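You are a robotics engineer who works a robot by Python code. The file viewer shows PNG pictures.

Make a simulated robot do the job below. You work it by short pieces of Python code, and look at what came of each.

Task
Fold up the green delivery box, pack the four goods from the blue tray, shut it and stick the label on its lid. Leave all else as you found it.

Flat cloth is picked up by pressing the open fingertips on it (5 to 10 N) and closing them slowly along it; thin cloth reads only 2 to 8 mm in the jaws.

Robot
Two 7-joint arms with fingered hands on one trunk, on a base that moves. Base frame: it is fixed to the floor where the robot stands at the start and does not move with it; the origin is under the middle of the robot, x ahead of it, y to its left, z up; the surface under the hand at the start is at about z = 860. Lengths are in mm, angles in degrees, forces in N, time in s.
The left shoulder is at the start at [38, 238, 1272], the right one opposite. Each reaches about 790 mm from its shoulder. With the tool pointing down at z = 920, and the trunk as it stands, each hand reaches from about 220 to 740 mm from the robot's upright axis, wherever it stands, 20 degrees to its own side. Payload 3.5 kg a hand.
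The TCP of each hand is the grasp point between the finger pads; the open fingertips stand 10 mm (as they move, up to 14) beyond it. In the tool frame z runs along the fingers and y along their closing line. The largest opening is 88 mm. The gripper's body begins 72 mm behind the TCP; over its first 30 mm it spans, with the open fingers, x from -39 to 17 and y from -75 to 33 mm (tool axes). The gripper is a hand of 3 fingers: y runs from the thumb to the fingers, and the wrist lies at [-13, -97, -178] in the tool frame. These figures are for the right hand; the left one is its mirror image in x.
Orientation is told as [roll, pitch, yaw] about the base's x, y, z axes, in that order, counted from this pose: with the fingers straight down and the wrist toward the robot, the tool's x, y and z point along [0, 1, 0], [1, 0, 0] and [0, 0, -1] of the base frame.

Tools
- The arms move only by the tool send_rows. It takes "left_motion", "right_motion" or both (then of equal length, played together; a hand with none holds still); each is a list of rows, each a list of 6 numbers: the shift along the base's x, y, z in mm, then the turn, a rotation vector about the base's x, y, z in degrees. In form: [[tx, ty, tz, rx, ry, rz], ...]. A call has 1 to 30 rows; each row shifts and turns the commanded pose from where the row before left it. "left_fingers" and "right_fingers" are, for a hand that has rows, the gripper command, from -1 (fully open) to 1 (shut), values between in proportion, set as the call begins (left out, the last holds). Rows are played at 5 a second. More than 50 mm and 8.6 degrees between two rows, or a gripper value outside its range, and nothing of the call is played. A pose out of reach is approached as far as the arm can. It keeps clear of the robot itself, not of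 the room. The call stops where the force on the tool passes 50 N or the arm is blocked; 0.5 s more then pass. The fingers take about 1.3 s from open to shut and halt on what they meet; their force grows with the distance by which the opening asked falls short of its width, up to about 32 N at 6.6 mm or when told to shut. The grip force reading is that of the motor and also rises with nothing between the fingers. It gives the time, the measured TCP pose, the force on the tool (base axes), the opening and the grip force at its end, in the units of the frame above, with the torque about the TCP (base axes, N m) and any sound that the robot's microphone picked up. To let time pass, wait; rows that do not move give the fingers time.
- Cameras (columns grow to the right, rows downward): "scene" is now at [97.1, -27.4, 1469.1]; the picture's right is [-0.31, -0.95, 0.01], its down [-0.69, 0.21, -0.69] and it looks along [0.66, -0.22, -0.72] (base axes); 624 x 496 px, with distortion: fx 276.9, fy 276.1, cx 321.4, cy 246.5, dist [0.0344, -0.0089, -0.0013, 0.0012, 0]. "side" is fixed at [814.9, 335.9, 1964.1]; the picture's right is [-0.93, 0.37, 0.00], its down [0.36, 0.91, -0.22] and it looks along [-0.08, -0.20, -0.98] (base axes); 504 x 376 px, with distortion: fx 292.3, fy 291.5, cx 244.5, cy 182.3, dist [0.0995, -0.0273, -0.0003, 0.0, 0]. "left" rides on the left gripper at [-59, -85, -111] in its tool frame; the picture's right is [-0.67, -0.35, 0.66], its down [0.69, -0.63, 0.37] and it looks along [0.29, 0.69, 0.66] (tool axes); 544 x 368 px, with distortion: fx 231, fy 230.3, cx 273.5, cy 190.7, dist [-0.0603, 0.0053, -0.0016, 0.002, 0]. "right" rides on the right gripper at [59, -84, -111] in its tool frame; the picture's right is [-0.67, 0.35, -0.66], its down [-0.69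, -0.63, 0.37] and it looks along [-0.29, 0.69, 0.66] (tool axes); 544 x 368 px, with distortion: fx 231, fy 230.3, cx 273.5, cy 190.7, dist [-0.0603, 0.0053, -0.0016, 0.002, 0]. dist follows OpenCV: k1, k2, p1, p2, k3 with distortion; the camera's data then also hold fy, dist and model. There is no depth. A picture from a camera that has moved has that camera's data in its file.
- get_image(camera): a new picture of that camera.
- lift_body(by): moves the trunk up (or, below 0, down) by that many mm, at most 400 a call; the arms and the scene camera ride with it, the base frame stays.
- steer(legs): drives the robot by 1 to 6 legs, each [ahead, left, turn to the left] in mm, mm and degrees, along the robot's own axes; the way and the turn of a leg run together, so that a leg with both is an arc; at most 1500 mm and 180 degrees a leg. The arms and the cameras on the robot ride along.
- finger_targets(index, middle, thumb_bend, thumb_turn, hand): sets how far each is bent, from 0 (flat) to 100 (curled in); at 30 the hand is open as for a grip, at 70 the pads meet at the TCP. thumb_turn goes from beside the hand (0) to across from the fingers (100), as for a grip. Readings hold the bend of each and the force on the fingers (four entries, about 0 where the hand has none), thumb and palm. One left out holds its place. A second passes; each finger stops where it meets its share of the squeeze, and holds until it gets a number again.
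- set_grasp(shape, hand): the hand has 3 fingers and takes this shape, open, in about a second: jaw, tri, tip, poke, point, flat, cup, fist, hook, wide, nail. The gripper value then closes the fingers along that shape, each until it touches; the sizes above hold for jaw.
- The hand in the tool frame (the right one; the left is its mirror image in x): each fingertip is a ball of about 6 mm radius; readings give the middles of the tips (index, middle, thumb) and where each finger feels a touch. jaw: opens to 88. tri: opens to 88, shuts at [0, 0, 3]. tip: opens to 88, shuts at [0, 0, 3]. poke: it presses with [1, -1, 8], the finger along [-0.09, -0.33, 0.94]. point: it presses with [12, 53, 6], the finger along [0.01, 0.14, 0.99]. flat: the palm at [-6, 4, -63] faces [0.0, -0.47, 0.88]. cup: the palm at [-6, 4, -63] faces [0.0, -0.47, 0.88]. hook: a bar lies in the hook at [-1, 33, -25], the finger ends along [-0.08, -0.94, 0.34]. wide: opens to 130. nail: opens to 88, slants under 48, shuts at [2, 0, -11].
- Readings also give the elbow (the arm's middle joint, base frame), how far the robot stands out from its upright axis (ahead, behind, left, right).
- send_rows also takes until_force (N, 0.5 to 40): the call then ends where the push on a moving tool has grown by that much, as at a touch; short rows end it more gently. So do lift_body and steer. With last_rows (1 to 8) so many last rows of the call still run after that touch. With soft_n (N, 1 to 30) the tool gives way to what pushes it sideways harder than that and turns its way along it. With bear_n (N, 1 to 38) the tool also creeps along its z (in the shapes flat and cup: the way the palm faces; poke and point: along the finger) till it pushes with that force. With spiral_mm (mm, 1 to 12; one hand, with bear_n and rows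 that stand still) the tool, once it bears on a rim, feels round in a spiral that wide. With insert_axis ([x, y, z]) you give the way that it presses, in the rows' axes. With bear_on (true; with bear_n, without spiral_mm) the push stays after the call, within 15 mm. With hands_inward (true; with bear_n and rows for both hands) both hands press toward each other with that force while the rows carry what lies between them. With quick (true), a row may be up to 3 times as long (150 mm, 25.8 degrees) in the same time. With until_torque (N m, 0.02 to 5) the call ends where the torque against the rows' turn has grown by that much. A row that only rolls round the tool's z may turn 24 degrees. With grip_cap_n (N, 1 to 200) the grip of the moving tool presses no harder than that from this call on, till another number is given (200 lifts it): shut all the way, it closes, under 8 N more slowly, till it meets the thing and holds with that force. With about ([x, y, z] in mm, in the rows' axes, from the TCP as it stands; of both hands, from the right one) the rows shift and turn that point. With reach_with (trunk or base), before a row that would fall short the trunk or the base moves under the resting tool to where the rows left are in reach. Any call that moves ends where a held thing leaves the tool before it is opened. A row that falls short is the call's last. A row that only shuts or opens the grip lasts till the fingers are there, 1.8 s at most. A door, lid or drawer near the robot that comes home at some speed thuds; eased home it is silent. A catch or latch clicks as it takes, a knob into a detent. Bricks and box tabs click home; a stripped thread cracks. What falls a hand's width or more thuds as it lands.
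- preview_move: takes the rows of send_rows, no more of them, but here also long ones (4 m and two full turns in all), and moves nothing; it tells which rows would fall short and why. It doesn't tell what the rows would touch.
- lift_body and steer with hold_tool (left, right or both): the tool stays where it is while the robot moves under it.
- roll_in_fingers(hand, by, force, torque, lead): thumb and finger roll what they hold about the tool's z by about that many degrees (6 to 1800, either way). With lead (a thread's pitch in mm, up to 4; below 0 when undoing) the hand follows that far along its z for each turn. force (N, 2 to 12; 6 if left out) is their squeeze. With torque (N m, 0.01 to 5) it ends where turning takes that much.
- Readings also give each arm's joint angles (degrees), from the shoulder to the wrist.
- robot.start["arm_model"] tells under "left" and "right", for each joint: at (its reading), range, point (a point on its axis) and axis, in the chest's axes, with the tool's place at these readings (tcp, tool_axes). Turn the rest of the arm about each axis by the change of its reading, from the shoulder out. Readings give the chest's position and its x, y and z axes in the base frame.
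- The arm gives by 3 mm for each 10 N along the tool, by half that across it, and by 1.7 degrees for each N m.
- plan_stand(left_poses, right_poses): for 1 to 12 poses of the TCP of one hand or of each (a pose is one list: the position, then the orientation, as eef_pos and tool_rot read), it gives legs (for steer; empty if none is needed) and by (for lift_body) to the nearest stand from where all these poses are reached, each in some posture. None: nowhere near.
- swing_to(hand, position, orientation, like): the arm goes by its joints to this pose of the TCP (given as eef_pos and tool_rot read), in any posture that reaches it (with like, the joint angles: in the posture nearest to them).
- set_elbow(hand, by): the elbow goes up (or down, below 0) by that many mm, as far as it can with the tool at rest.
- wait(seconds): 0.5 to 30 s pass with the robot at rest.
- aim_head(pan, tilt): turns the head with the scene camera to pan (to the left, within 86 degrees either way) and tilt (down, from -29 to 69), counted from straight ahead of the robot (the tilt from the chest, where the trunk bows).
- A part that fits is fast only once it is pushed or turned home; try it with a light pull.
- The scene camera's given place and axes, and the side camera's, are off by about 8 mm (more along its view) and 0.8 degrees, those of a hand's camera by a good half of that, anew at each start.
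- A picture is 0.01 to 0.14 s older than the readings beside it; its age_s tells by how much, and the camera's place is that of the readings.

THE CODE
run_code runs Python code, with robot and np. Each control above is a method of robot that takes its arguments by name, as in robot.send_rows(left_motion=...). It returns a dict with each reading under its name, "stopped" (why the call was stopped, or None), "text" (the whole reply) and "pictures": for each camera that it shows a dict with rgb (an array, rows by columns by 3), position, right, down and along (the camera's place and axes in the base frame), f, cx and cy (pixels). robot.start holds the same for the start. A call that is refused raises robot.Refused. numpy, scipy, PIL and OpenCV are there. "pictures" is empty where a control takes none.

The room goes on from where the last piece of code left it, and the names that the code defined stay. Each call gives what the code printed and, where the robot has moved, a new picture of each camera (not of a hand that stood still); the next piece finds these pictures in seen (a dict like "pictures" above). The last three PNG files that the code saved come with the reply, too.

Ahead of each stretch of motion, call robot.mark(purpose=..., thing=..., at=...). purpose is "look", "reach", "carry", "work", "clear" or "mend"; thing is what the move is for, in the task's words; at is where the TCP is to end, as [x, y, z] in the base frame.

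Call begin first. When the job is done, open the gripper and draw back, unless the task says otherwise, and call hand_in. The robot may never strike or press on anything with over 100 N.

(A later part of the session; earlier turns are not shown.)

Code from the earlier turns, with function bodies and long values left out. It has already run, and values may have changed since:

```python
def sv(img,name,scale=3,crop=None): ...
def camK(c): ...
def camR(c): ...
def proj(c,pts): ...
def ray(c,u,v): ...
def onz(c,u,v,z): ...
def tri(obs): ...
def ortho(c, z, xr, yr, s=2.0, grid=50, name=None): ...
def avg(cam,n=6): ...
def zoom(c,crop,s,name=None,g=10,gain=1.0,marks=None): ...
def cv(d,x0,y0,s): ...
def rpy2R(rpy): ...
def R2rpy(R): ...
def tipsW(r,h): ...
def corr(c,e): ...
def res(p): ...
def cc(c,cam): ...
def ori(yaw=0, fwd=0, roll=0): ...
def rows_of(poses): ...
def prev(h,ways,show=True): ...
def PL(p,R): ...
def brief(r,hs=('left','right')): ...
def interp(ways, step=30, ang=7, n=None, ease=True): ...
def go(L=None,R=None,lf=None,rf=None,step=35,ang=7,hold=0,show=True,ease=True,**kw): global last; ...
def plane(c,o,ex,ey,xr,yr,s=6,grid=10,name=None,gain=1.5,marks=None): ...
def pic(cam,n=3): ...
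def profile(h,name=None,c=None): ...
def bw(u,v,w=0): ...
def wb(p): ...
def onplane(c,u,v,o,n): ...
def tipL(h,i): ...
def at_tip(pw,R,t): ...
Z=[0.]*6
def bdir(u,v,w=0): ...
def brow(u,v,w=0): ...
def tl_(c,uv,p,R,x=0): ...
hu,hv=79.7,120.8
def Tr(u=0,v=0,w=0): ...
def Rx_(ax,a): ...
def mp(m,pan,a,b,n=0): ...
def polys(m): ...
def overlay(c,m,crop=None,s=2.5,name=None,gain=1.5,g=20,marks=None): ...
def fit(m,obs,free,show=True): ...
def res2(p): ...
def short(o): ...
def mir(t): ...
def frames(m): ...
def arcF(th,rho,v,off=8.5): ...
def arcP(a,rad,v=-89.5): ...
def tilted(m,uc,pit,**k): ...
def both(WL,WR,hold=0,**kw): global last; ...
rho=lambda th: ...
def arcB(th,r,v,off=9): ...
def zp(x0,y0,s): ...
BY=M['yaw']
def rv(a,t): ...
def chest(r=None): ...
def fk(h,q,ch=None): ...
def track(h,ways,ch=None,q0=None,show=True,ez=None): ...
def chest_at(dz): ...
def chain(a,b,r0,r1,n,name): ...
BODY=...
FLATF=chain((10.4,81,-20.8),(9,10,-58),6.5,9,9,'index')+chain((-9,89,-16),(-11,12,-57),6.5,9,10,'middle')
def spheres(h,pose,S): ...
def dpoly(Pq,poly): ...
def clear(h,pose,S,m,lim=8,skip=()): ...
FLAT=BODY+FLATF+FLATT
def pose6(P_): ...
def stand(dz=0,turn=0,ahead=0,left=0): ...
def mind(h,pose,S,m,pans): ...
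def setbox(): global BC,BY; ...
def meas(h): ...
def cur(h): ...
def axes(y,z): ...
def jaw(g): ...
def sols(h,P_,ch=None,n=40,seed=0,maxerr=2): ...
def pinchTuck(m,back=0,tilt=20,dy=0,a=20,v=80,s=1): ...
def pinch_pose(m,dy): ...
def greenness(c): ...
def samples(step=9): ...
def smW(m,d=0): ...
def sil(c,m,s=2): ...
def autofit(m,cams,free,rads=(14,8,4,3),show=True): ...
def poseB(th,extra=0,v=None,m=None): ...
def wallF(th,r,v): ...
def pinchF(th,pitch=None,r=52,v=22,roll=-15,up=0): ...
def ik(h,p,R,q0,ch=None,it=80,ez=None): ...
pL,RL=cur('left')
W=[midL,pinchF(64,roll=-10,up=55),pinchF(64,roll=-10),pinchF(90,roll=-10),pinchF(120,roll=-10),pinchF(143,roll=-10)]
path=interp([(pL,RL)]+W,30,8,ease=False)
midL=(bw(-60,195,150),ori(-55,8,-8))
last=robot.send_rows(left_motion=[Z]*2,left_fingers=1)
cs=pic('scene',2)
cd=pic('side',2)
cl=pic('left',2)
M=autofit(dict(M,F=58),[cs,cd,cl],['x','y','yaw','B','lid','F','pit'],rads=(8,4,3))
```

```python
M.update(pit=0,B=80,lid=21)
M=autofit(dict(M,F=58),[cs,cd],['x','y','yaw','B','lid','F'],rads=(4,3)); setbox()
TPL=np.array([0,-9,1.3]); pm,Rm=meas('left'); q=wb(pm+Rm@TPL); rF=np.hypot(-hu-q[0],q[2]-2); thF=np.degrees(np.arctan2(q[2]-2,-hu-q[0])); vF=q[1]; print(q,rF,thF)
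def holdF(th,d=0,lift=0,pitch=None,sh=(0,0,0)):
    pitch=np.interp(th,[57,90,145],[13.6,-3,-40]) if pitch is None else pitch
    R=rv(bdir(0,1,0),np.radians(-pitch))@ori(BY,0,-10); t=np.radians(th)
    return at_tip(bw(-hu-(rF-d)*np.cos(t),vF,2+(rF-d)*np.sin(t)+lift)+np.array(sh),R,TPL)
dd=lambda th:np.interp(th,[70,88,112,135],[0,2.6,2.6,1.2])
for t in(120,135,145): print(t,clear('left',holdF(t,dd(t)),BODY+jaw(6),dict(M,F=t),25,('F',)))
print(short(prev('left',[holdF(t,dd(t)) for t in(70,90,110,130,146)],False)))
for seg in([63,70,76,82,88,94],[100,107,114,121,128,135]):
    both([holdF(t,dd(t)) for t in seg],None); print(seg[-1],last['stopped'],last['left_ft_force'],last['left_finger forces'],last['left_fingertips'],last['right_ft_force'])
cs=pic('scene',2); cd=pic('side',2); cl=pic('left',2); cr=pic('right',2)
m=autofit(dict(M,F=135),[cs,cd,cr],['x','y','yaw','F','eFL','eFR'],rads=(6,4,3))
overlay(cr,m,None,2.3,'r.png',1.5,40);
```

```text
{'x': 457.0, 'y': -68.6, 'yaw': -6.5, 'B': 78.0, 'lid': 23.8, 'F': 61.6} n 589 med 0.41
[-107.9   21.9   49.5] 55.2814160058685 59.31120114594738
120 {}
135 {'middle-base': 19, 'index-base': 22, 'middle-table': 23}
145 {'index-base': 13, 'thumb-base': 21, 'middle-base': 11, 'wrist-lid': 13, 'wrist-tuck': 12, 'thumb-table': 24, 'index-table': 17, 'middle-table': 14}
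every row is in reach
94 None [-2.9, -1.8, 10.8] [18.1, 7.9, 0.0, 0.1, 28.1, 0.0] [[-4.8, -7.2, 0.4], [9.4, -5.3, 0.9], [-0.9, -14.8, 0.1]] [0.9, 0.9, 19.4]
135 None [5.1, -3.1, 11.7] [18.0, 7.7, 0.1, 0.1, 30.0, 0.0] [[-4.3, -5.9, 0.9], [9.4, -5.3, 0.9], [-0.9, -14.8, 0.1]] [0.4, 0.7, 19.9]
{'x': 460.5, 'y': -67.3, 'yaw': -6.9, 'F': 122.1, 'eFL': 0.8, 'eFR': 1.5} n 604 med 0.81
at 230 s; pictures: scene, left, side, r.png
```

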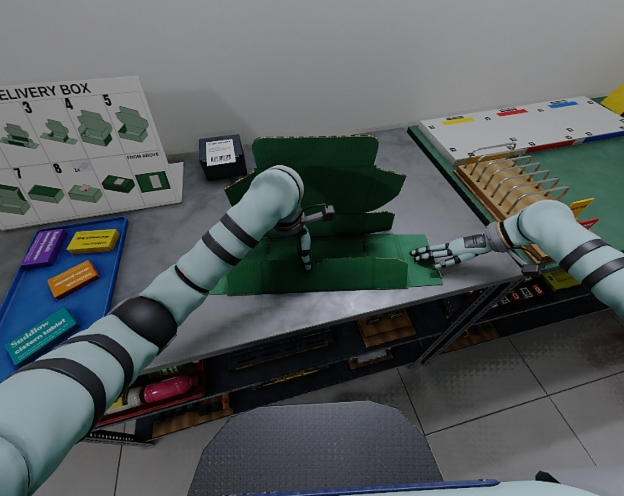

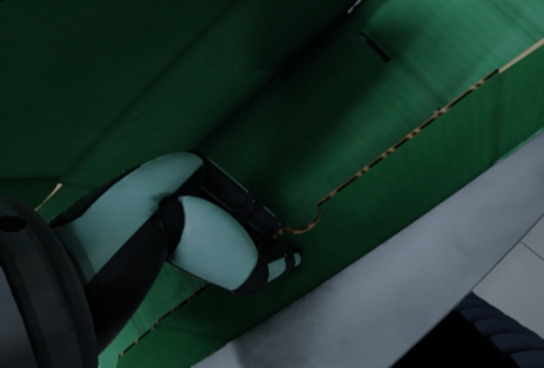

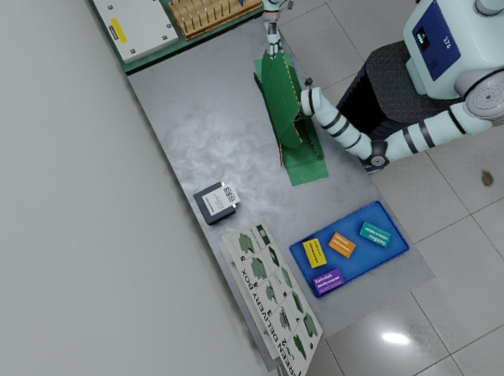

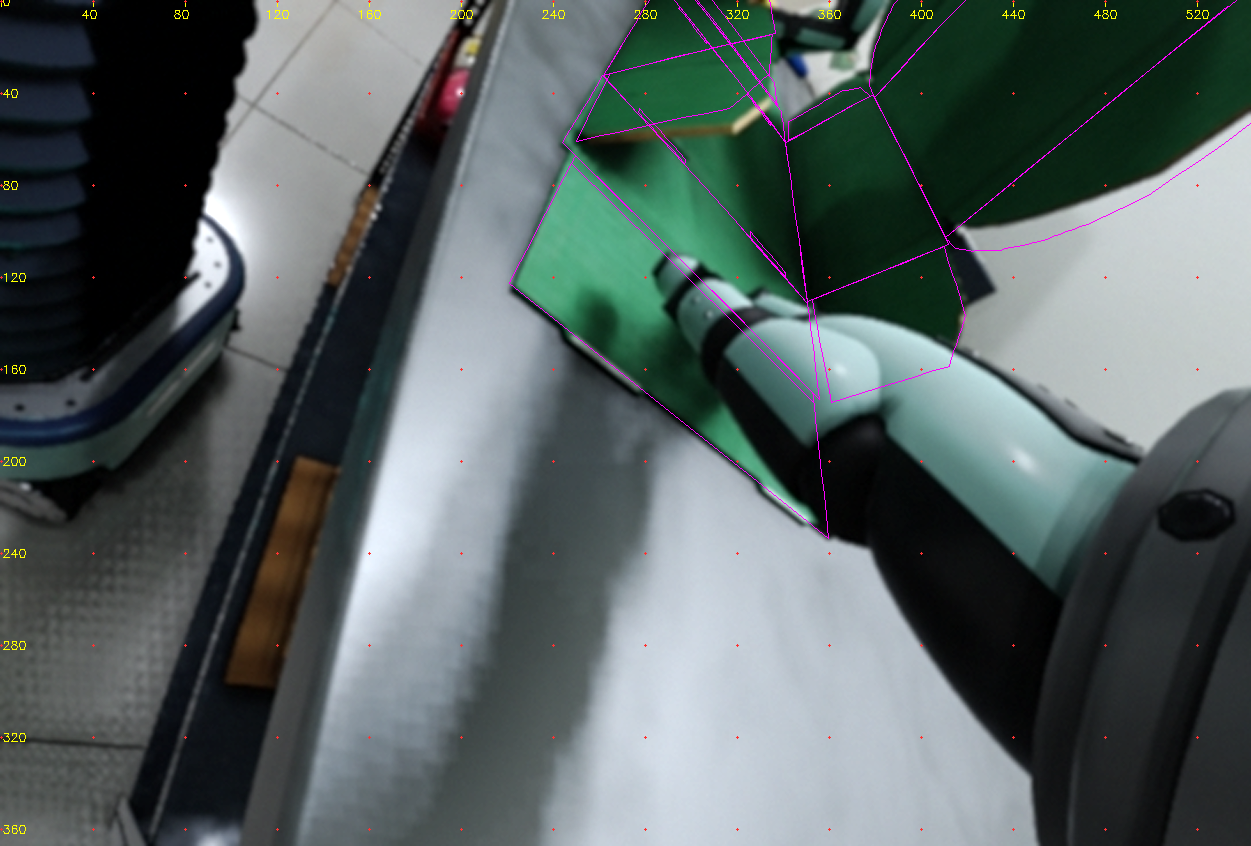

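```python
M.update(x=460.3,y=-68.3,yaw=-6.7); setbox()
def pF():
    pm,Rm=meas('left'); t=np.array(last['left_fingertips']); c=0.5*(t[2]+0.65*t[0]+0.35*t[1]); q=wb(pm+Rm@c); return np.round(q,1),round(np.hypot(-hu-q[0],q[2]-2),1),round(np.degrees(np.arctan2(q[2]-2,-hu-q[0])),1),np.round(c,1)
print(pF()); q,rF,th0,TPL=pF(); vF=q[1]
dd=lambda th:np.interp(th,[88,112,135],[3,3,1.5])
for seg in([134,139],[143]):
    both([holdF(t,dd(t)) for t in seg],None,hold=1); print(seg[-1],last['stopped'],last['left_ft_force'],pF())
    if np.linalg.norm(last['left_ft_force'])>20: break
cr=pic('right',2); m=autofit(dict(M,F=pF()[2]),[cr],['F','eFR'],rads=(8,4,3)); overlay(cr,m,None,2.3,'r.png',1.5,40);
```

```text
(array([-41.5,  22.4,  45.2]), np.float64(57.7), np.float64(131.4), array([ -0.2, -10.2,   0.5]))
139 None [-0.3, -3.1, 10.4] (array([-37.2,  21.2,  41.9]), np.float64(58.3), np.float64(136.9), array([ -0.1, -10.2,   0.4]))
143 None [-1.8, -3.2, 12.7] (array([-35.1,  21.9,  39. ]), np.float64(58.0), np.float64(140.3), array([ -0.2, -10.5,   0.2]))
{'F': 128.7, 'eFR': -34.9} n 71 med 0.62
at 232 s; pictures: scene, left, side, r.png
```

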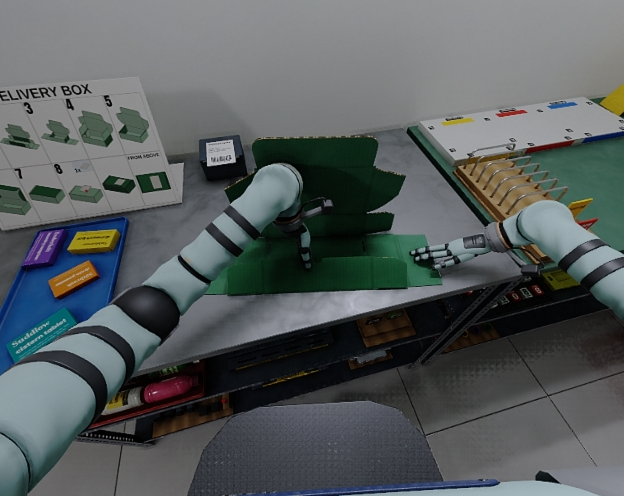

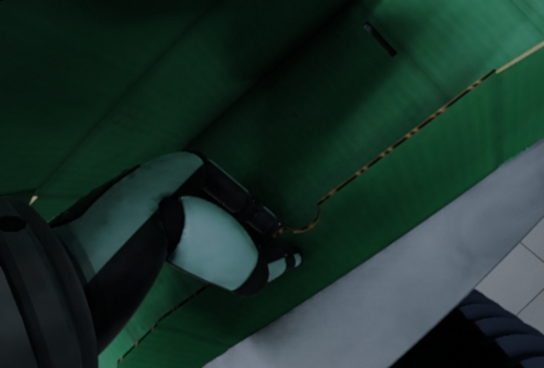

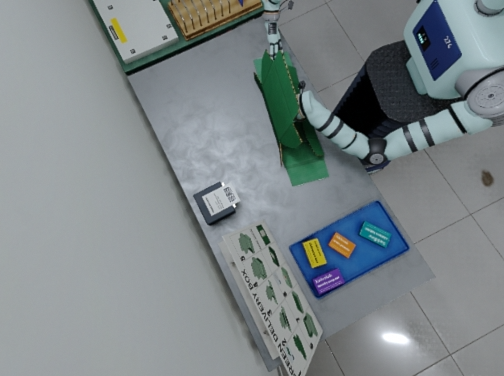

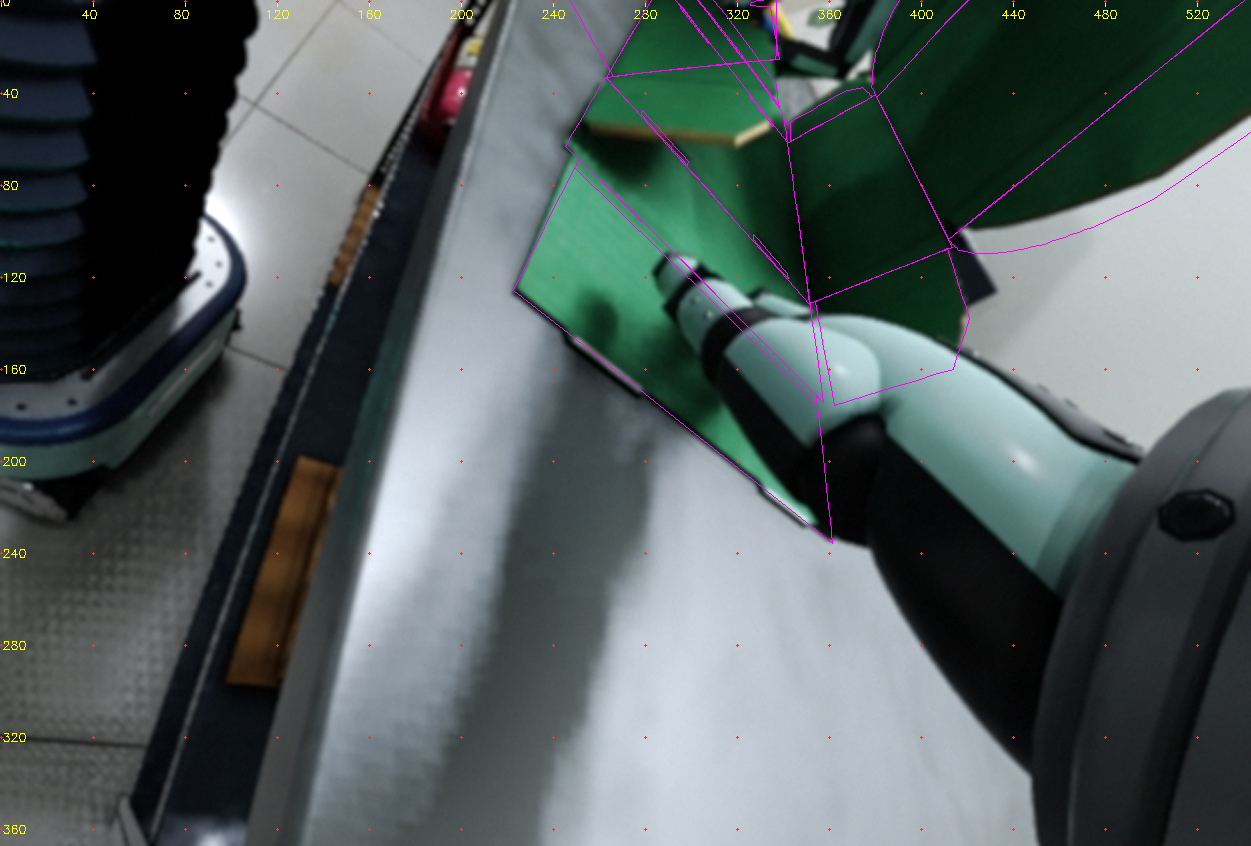

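```python
q,rF,th0,TPL=pF()
robot.mark(purpose='work',thing='front wall of the green delivery box (hold it upright)',at=[float(x) for x in holdF(88,3)[0]])
both([holdF(t,np.interp(t,[112,135],[3,1.5])) for t in(135,127,119,111,103,95,88)],None,hold=1)
last=robot.send_rows(left_motion=[Z]*2,bear_n=10,insert_axis=[0,0,-1],bear_on=True); brief(last,('left',)); print(pF())
cs=pic('scene',3); cd=pic('side',3); cr=pic('right',2)
M=autofit(dict(M,F=88,B=80,lid=21),[cs,cd,cr],['x','y','yaw','B','lid','F','eFL','eFR','eBL','eBR','wR','wL'],rads=(6,4,3)); setbox()
overlay(cr,M,None,2.3,'r.png',1.5,40); overlay(cs,M,(170,120,470,330),4,'s.png',1.6);
```

```text
t 234.3 stopped: None
left pos [391.8, -37.7, 918.4] rot [-9.8, 2.1, -6.4] F [-2.4, -4.8, 10.0] T [0.0, 0.06, 0.01] w 0.3 gf 31.5 jaw
   bend [73.0, 74.0, 60.0, 100.0] ff [18.2, 9.9, 0.0, 0.0, 28.0, 0.0] tips [[-4.3, -6.1, -0.2], [8.8, -5.2, 1.3], [-0.9, -14.8, 0.1]] 
   tipsW [[385.3, -41.2, 919.6], [387.5, -28.7, 915.8], [377.0, -36.9, 919.0]] elbow [255.9, 266.9, 970.6] q [38.7, 18.9, -46.7, 119.2, 55.3, -123.5, 110.8]
  > left_mean force: [-0.94, -4.75, 8.17]
  > left_touch: [[-3.4, -9.6, 0.2], [8.4, -9.6, 1.0], [-1.6, -12.5, 1.5]]
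  > right_mean force: [0.84, 1.87, 20.13]
  > right_touch: [-, [-8.4, 89.0, -14.8], -]
  > left joints allow a turn about the tool's z of: [320.0, -30.0]
(array([-81.9,  22. ,  59.1]), np.float64(57.2), np.float64(87.8), array([ -0.3, -10.3,   0.2]))
{'x': 459.0, 'y': -68.1, 'yaw': -6.6, 'B': 79.4, 'lid': 22.2, 'F': 93.1, 'eFL': 0.5, 'eFR': 3.7, 'eBL': -0.1, 'eBR': -5.7, 'wR': 3.3, 'wL': 20.6} n 535 med 0.48
at 234 s; pictures: scene, left, side, r.png, s.png
```

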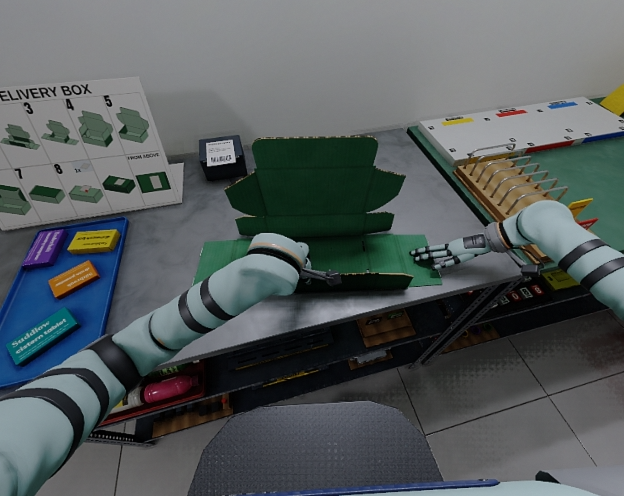

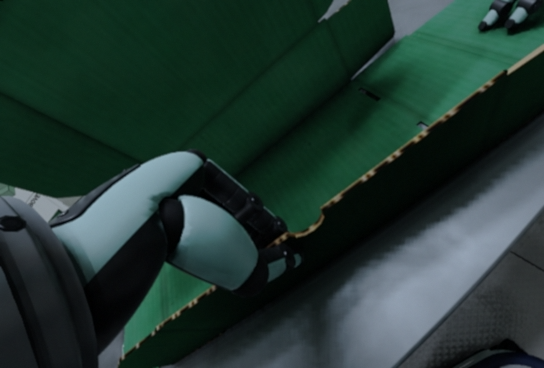

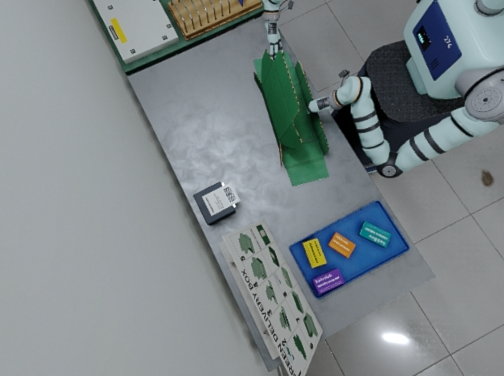

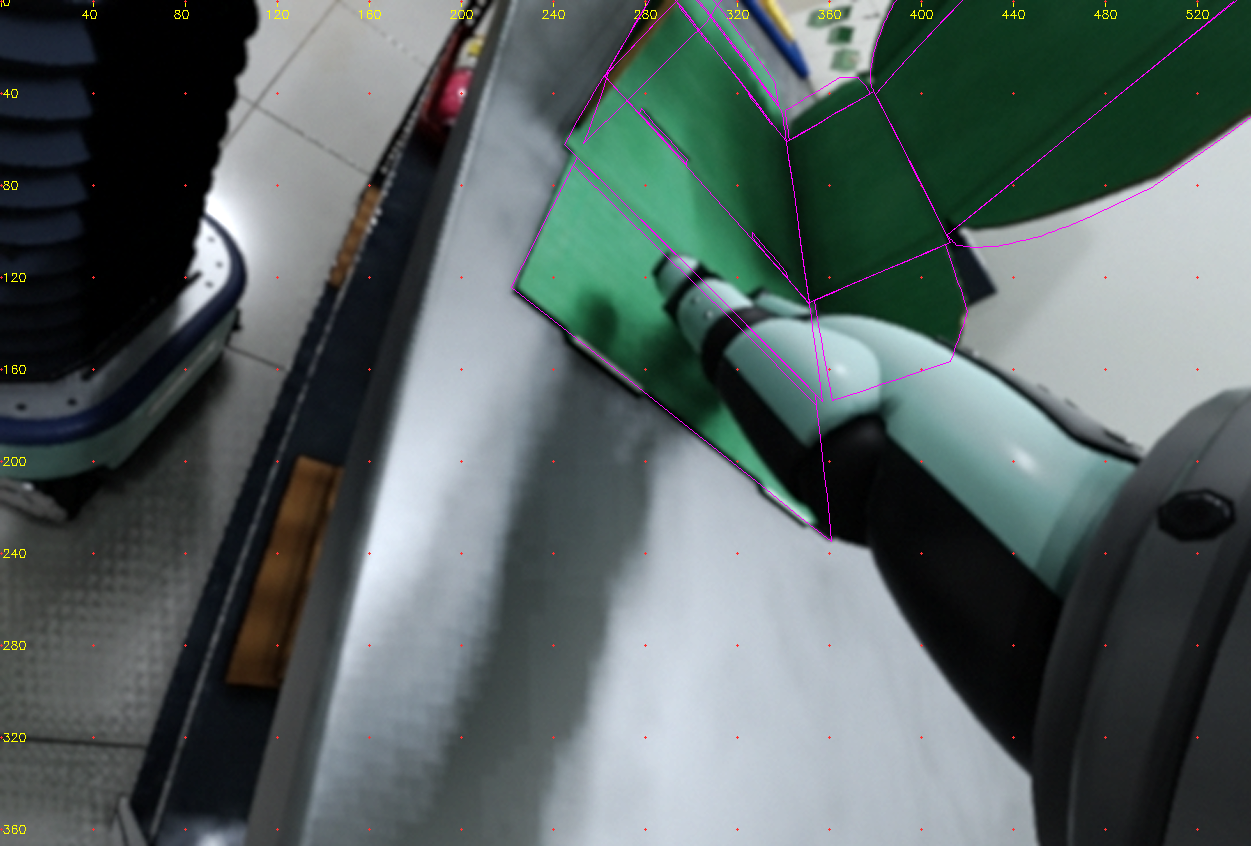

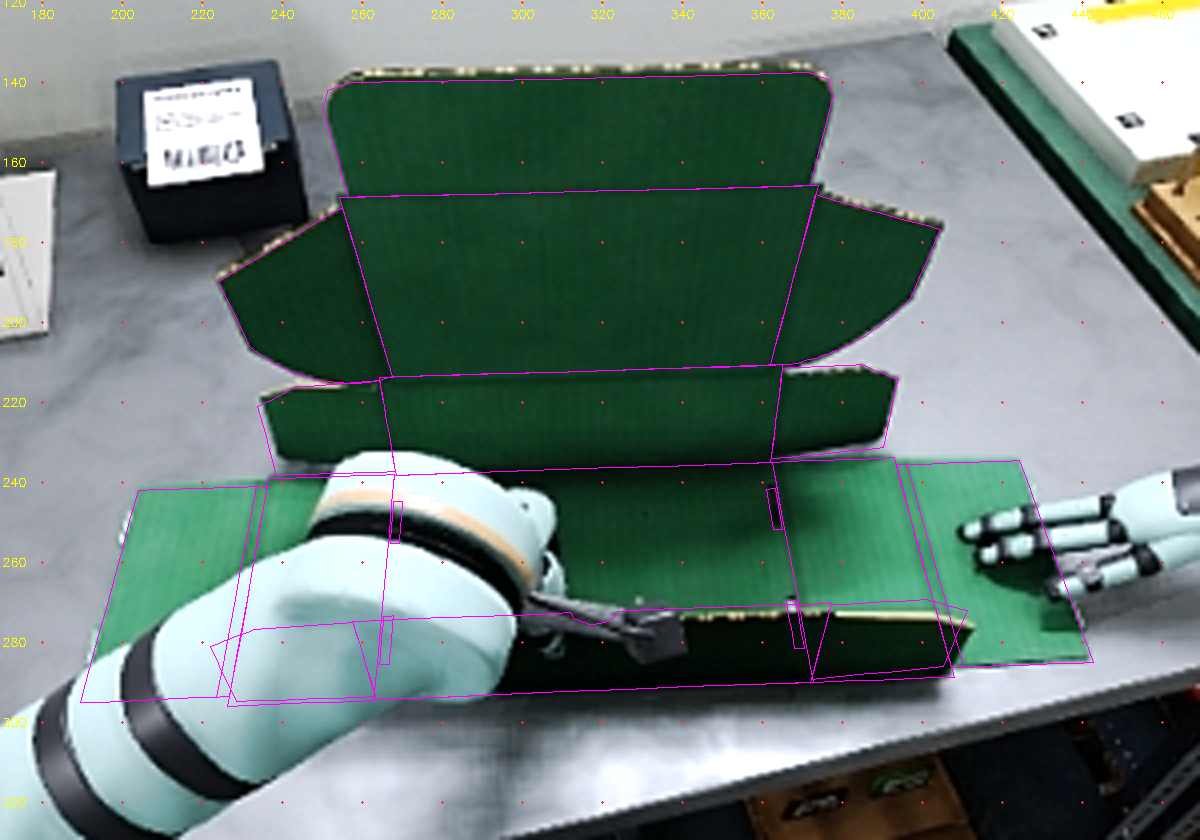

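```python
M.update(x=460,y=-68.2,yaw=-6.7,F=88,B=80,lid=21,eFR=-3,eFL=-3,eBL=-7,eBR=-7,wR=2); setbox()
TM={'right':np.array([0.7,85,-18.4]),'left':np.array([-0.7,85,-18.4])}
def earpose(s,wh,ph,extra=0,rho=None,m=None):
    h='left' if s>0 else 'right'; k='e'+wh+('L' if s>0 else 'R'); m=dict(m or M); m[k]=ph; f=frames(m)[k]; n=f[:3,2]
    rho=rho or np.interp(ph,[0,90,160],[56,52,56])
    yaw=np.interp(ph,[0,60,120,160],[76,76,80,84]) if wh=='B' else np.interp(ph,[0,50,110,160],[76,84,102,112])
    R=ori(BY-s*yaw,8); c=mp(m,k,(1 if wh=='B' else -1)*44,s*rho)
    for off in np.arange(45,4,-0.5):
        P_=at_tip(c-n*off,R,TM[h])
        if mind(h,P_,BODY+FLATF,m,(k,))<=0: break
    return at_tip(c-n*(off+extra),R,TM[h])
phs=[-7,8,24,40,56,72,88,104,120,134,146,156,164]
for wh,k,m in(('B','eBR',M),('F','eFR',dict(M,eBR=75))):
    W=[earpose(-1,wh,p_,m=m) for p_ in phs]
    for p_,P_ in zip(phs,W): print(wh,p_,np.round(wb(P_[0]+P_[1]@TM['right'])),clear('right',P_,FLAT,dict(m,**{k:p_}),9))
    track('right',W[::3],ez=1060)
    print(short(prev('right',W,False)))
CL,rL,_=spheres('left',meas('left'),BODY+jaw(6)); 
for P_ in W[::3]:
    C_,r_,_=spheres('right',P_,FLAT); print(round((np.linalg.norm(C_[:,None]-CL[None],axis=2)-r_[:,None]-rL[None]).min()),end=' ')
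```

```text
B -7 [ 121. -172.   41.] {'index-eBR': 0}
B 8 [ 101. -178.   44.] {'index-eBR': 0}
B 24 [  82. -177.   48.] {'index-eBR': 0}
B 40 [  65. -171.   51.] {'index-eBR': 0}
B 56 [  51. -161.   53.] {'middle-eBR': 9, 'index-eBR': 0}
B 72 [  41. -146.   55.] {'index-eBR': 0, 'middle-eBR': 3}
B 88 [  36. -132.   56.] {'middle-eBR': 0, 'index-eBR': 3}
B 104 [  34. -120.   56.] {'middle-eBR': 0}
B 120 [  33. -107.   56.] {'middle-eBR': 0}
B 134 [ 36. -95.  56.] {'middle-eBR': 0}
B 146 [ 41. -84.  55.] {'middle-eBR': 0}
B 156 [ 47. -77.  54.] {'middle-eBR': 0}
B 164 [ 54. -71.  53.] {'middle-eBR': 0}
[ 532 -330  870] q [ 51  36 -19  46 117 -94 -52] err 0 0.0 elb [ 220 -399 1060] wr [ 502 -447 1033]
[ 476 -323  880] q [ 40  50 -29  72 124 -83 -45] err 0 0.0 elb [ 159 -456 1060] wr [ 446 -440 1043]
[ 455 -281  885] q [ 39  52 -33  83 121 -77 -40] err 0 0.0 elb [ 148 -464 1060] wr [ 428 -399 1048]
[ 464 -245  885] q [ 43  49 -37  81 120 -77 -40] err 0 0.0 elb [ 170 -449 1060] wr [ 445 -365 1048]
[ 488 -225  882] q [ 48  43 -39  74 121 -79 -42] err 0 0.0 elb [ 198 -424 1060] wr [ 474 -345 1045]
every row is in reach
F -7 [-107. -173.   47.] {'middle-eFR': 0}
F 8 [ -93. -177.   47.] {'middle-eFR': 0}
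F 24 [ -77. -178.   48.] {'middle-eFR': 0}
F 40 [ -61. -173.   48.] {'middle-eFR': 0}
F 56 [ -47. -164.   49.] {'middle-eFR': 0}
F 72 [ -36. -151.   49.] {'middle-eFR': 0}
F 88 [ -30. -136.   49.] {'middle-eFR': 0}
F 104 [ -27. -119.   49.] {'middle-eFR': 0, 'index-eFR': 7}
F 120 [ -29. -102.   49.] {'middle-eFR': 0, 'index-eFR': 3}
F 134 [-35. -89.  49.] {'middle-eFR': 1, 'index-eFR': 0}
F 146 [-41. -80.  49.] {'index-eFR': 0, 'middle-eFR': 5}
F 156 [-47. -74.  49.] {'thumb-eFR': 9, 'middle-eFR': 7, 'index-eFR': 0}
F 164 [-52. -70.  48.] {'thumb-F': 7, 'index-eFR': 0, 'thumb-eFR': 4}
[ 305 -304  876] q [  6  64 -15 113 116 -70 -38] err 0 0.0 elb [   1 -508 1060] wr [ 275 -421 1039]
[ 360 -312  878] q [ 21  61 -23  99 124 -79 -44] err 0 0.0 elb [  64 -500 1060] wr [ 343 -432 1040]
[ 413 -281  879] q [ 38  53 -34  83 131 -90 -50] err 0 0.0 elb [ 144 -467 1060] wr [ 423 -402 1041]
[ 429 -232  879] q [ 46  45 -40  76 134 -97 -53] err 0 0.0 elb [ 189 -433 1060] wr [ 463 -349 1041]
[ 422 -210  878] q [ 48  43 -42  77 135 -99 -53] err 0 0.0 elb [ 198 -424 1060] wr [ 466 -323 1041]
every row is in reach
178 175 141 93 69
at 234 s; pictures: scene, side
```

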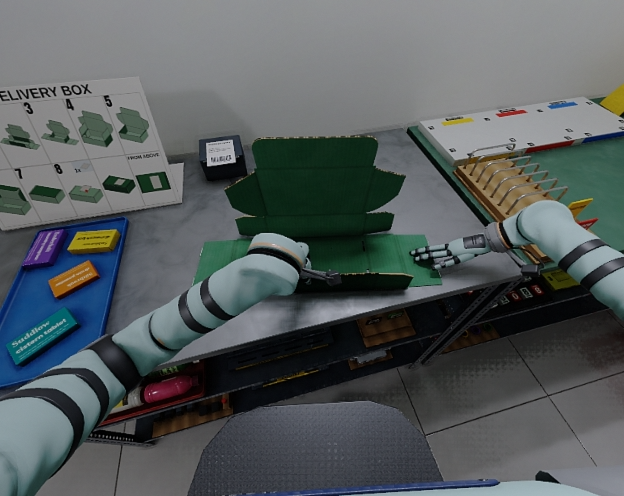

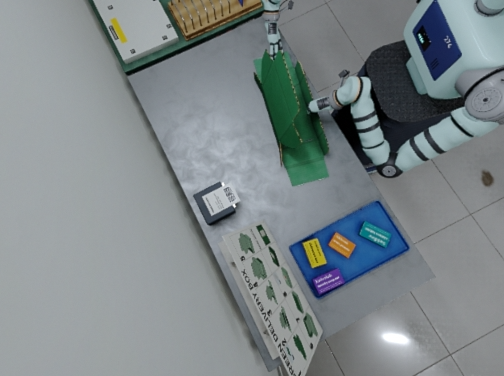

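```python
def earpose(s,wh,ph,extra=0,rho=None,m=None):
    h='left' if s>0 else 'right'; k='e'+wh+('L' if s>0 else 'R'); m=dict(m or M); m[k]=ph; f=frames(m)[k]; n=f[:3,2]
    rho=rho or np.interp(ph,[0,90,160],[56,52,56])
    yaw=np.interp(ph,[0,60,120,160],[76,76,80,84]) if wh=='B' else np.interp(ph,[0,50,110,160],[76,84,102,114])
    R=ori(BY-s*yaw,8); c=mp(m,k,25 if wh=='B' else -44,s*rho)
    for off in np.arange(45,4,-0.5):
        P_=at_tip(c-n*off,R,TM[h])
        if mind(h,P_,BODY+FLATF,m,(k,))<=0: break
    return at_tip(c-n*(off+extra),R,TM[h])
WB=[earpose(-1,'B',p_) for p_ in phs]
pR,RR=cur('right'); Rq=WB[0][1]
pre=[(pR+np.array([0,0,32.]),RR),at_tip(bw(70,-228,32),Rq,TM['right']),at_tip(bw(122,-216,28),Rq,TM['right']),earpose(-1,'B',-7,10)]
print([clear('right',P_,FLAT,M,9) for P_ in interp(pre,15,8,ease=False)])
print([clear('right',P_,FLAT,dict(M,eBR=p_),6) for p_,P_ in zip(phs,WB)])
robot.mark(purpose='reach',thing='right back ear of the green delivery box',at=[float(x) for x in pre[-1][0]])
go(R=pre,step=26,show=False); print(last['left_ft_force'],last['right_ft_force'])
robot.mark(purpose='work',thing='right back ear of the green delivery box',at=[float(x) for x in WB[-2][0]])
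both(None,WB[:-1],hold=1); brief(last)
cs=pic('scene',3); cd=pic('side',3); cr=pic('right',2); cl=pic('left',2)
m=dict(M,eBR=156); overlay(cs,m,(230,120,470,330),5,'s.png',2.2); overlay(cl,m,None,2.3,'l.png',2.2,40);
```

```text
[{}, {}, {}, {}, {}, {}, {}, {}, {}, {}, {}, {}, {'index-eBR': 8, 'thumb-eBR': 5}]
[{'index-eBR': 0}, {'index-eBR': 0}, {'index-eBR': 0}, {'index-eBR': 0}, {'index-eBR': 0}, {'middle-eBR': 3, 'index-eBR': 0}, {'index-eBR': 3, 'middle-eBR': 0}, {'middle-eBR': 0}, {'middle-eBR': 0}, {'middle-eBR': 0}, {'middle-eBR': 0}, {'middle-eBR': 0}, {'middle-eBR': 0}]
[-1.9, -3.0, 10.2] [0.4, 0.5, -0.7]
t 240.9 stopped: None
left pos [394.6, -36.9, 917.8] rot [-9.7, 2.2, -6.5] F [-0.9, -2.0, 10.1] T [0.01, 0.09, -0.01] w 0.3 gf 32.1 jaw
   bend [74.0, 74.0, 60.0, 100.0] ff [19.2, 9.3, 0.0, 0.0, 28.9, 0.1] tips [[-4.3, -7.3, 0.3], [8.9, -5.6, -0.2], [-0.9, -14.8, 0.1]] 
   tipsW [[386.9, -40.3, 918.5], [390.0, -27.5, 916.7], [379.8, -36.1, 918.4]] elbow [255.9, 266.9, 970.6] q [38.7, 18.9, -46.6, 119.4, 55.5, -123.8, 110.9]
right pos [478.3, -229.8, 864.9] rot [0.3, -7.9, 77.2] F [-0.4, 0.0, 0.8] T [0.02, -0.01, 0.09] w 0.1 gf 0.0 flat
   bend [0.0, 0.0, 70.0, 0.0] ff [0.0, 0.7, 0.1, 0.0, 0.0, 0.0] tips [[10.4, 81.2, -19.5], [-10.5, 89.6, -17.9], [33.9, 48.0, -40.7]] 
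   tipsW [[485.5, -151.7, 895.4], [507.7, -148.0, 894.9], [454.7, -181.5, 912.0]] elbow [186.3, -424.1, 1044.8] q [43.8, 42.8, -35.9, 76.0, 118.5, -80.0, -42.1]
  > left_touch: [[-4.3, -9.3, 0.3], [8.9, -9.4, 1.2], [-1.5, -12.3, 0.4]]
  > right_touch: [-, [-12.9, 96.5, -17.2], -]
  > right joints allow a turn about the tool's z of: [190.0, -190.0]
at 241 s; pictures: scene, right, side, s.png, l.png
```

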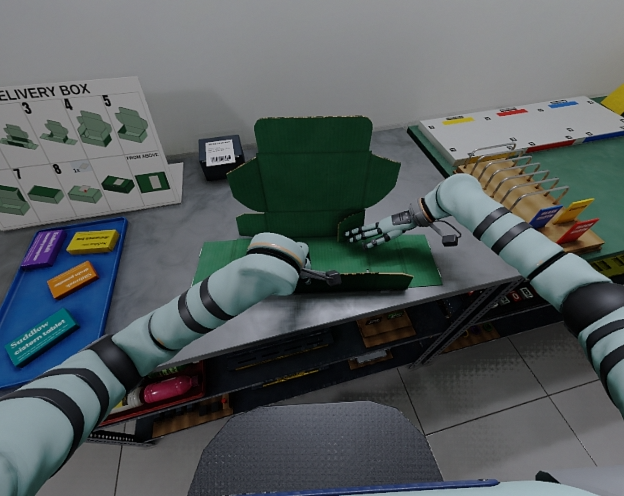

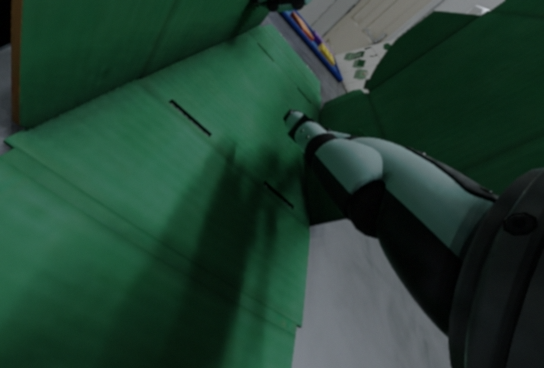

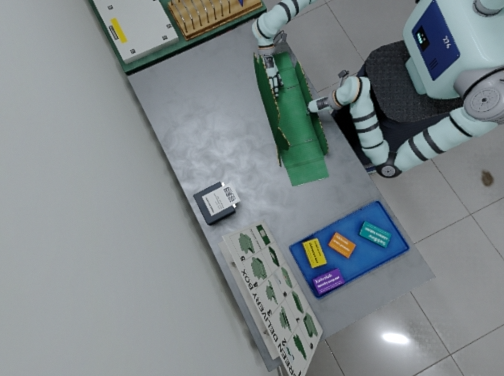

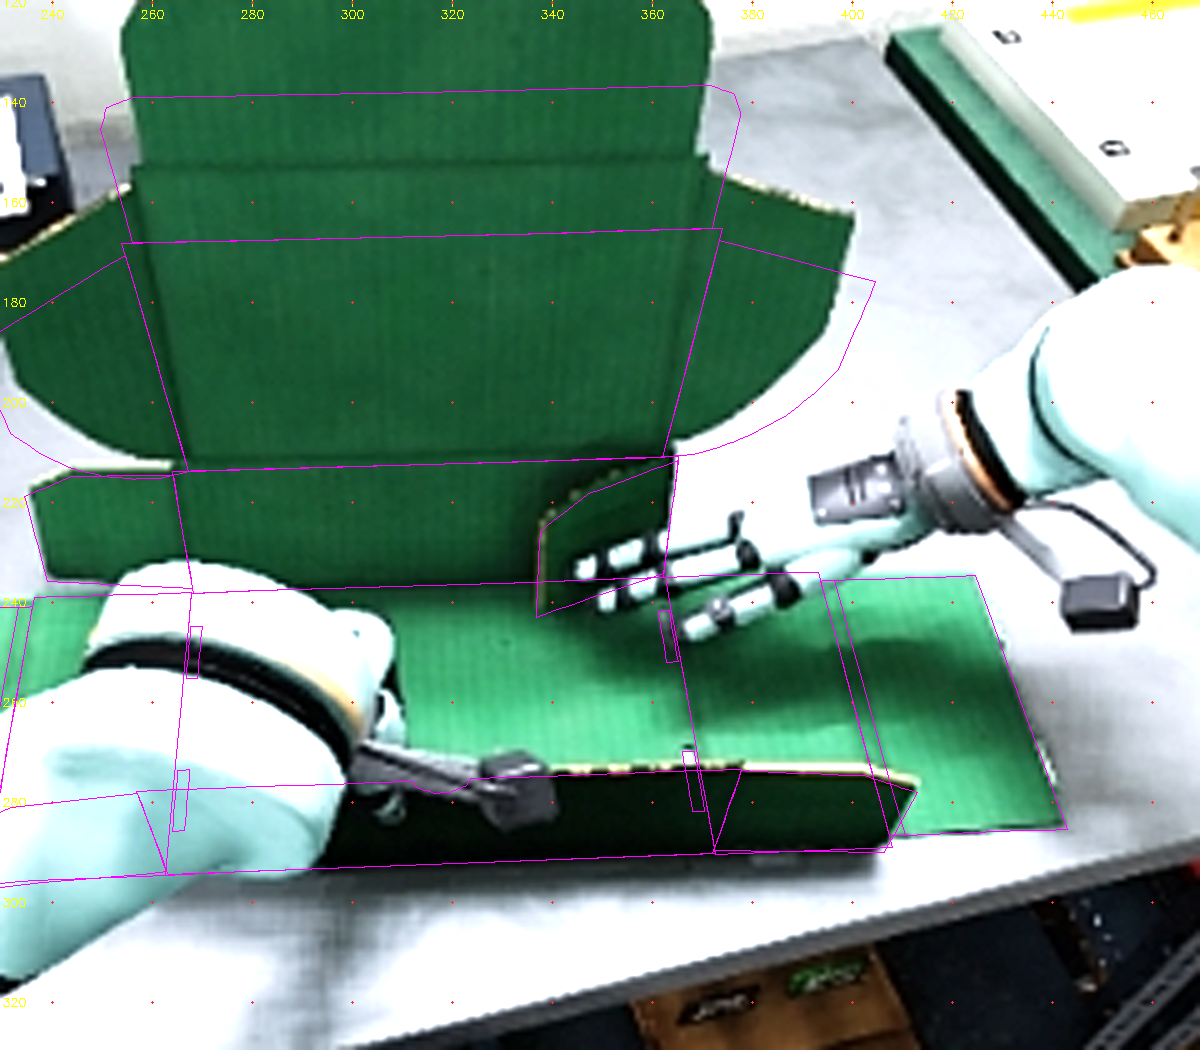

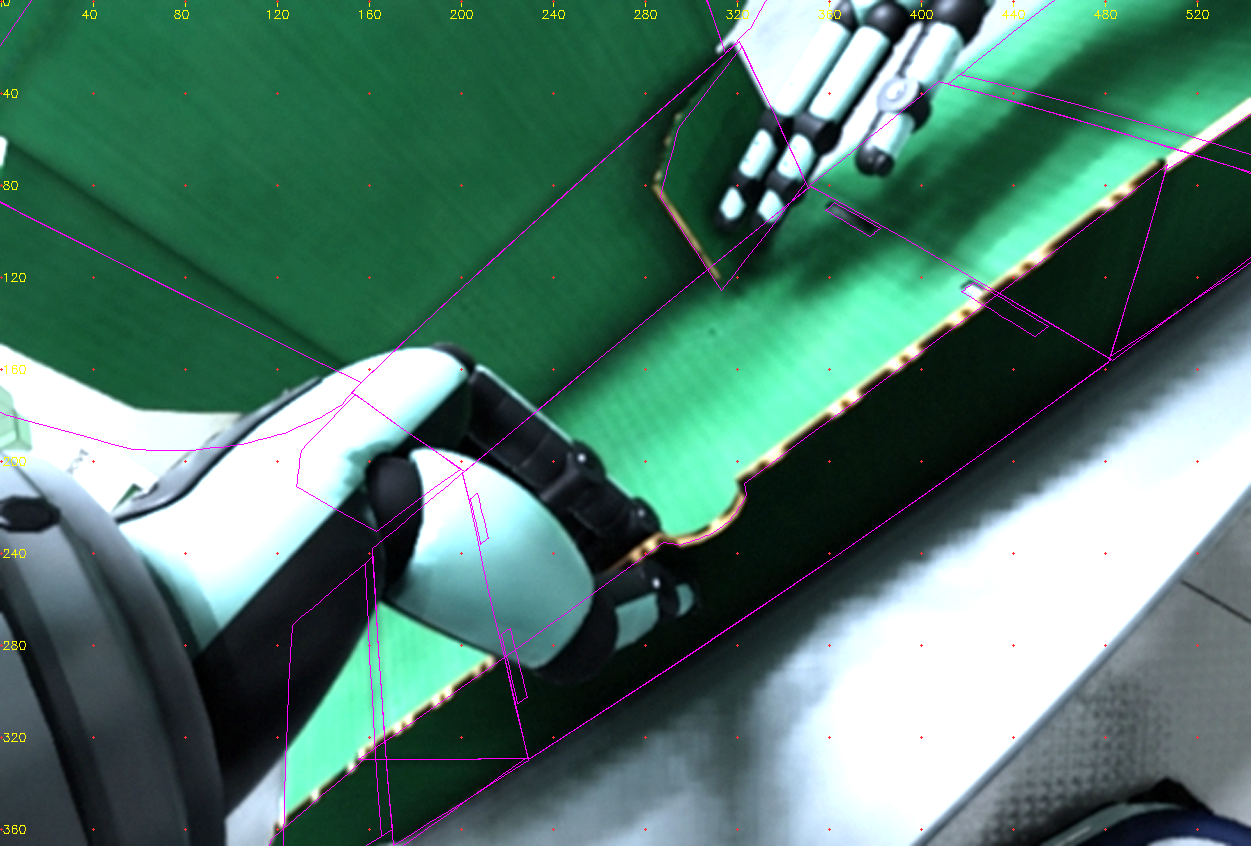

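```python
m=autofit(dict(M,eBR=152,B=72),[cs,cd],['B','lid'],rads=(8,4,3))
both(None,[earpose(-1,'B',164,-1,m=dict(M,B=77))],hold=1); print(last['right_ft_force'],last['right_finger forces'])
cs=pic('scene',2); cd=pic('side',2); m=autofit(dict(m,eBR=160),[cs,cd],['B','lid'],rads=(8,4,3))
back=[earpose(-1,'B',p_) for p_ in(150,130,110,90,72)]+[earpose(-1,'B',60,6,64),at_tip(bw(10,-200,40),ori(BY+76,8),TM['right'])]
WF=[earpose(-1,'F',p_) for p_ in phs]; Rq=WF[0][1]
pre=[at_tip(bw(-40,-222,44),Rq,TM['right']),at_tip(bw(-104,-216,46),Rq,TM['right']),earpose(-1,'F',-7,8)]
print([clear('right',P_,FLAT,dict(M,eBR=70),9) for P_ in interp(back[-2:]+pre,15,8,ease=False)])
robot.mark(purpose='reach',thing='right front ear of the green delivery box',at=[float(x) for x in pre[-1][0]])
both(None,back[:-2]+interp([back[-3]]+back[-2:]+pre,26,8,ease=False)[1:]); print(last['stopped'],last['left_ft_force'],last['right_ft_force'])
cs=pic('scene',3); cd=pic('side',3); cl=pic('left',2)
m=dict(M,eBR=75); overlay(cs,m,(230,120,470,330),5,'s.png',2.2); overlay(cl,m,None,2.3,'l.png',2.2,40);
```

```text
{'B': 74.4, 'lid': 13.0} n 484 med 0.64
[-0.4, -0.4, 1.0] [0.0, 0.5, 0.0, 0.0, 0.0, 0.1]
{'B': 73.0, 'lid': 12.6} n 473 med 0.68
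[{}, {}, {}, {}, {}, {}, {}, {}, {}, {}, {}, {}, {'middle-eFR': 4}, {'middle-eFR': 7}, {}]
None [-2.2, -2.5, 9.8] [0.9, -0.7, 0.5]
at 245 s; pictures: scene, right, side, s.png, l.png
```

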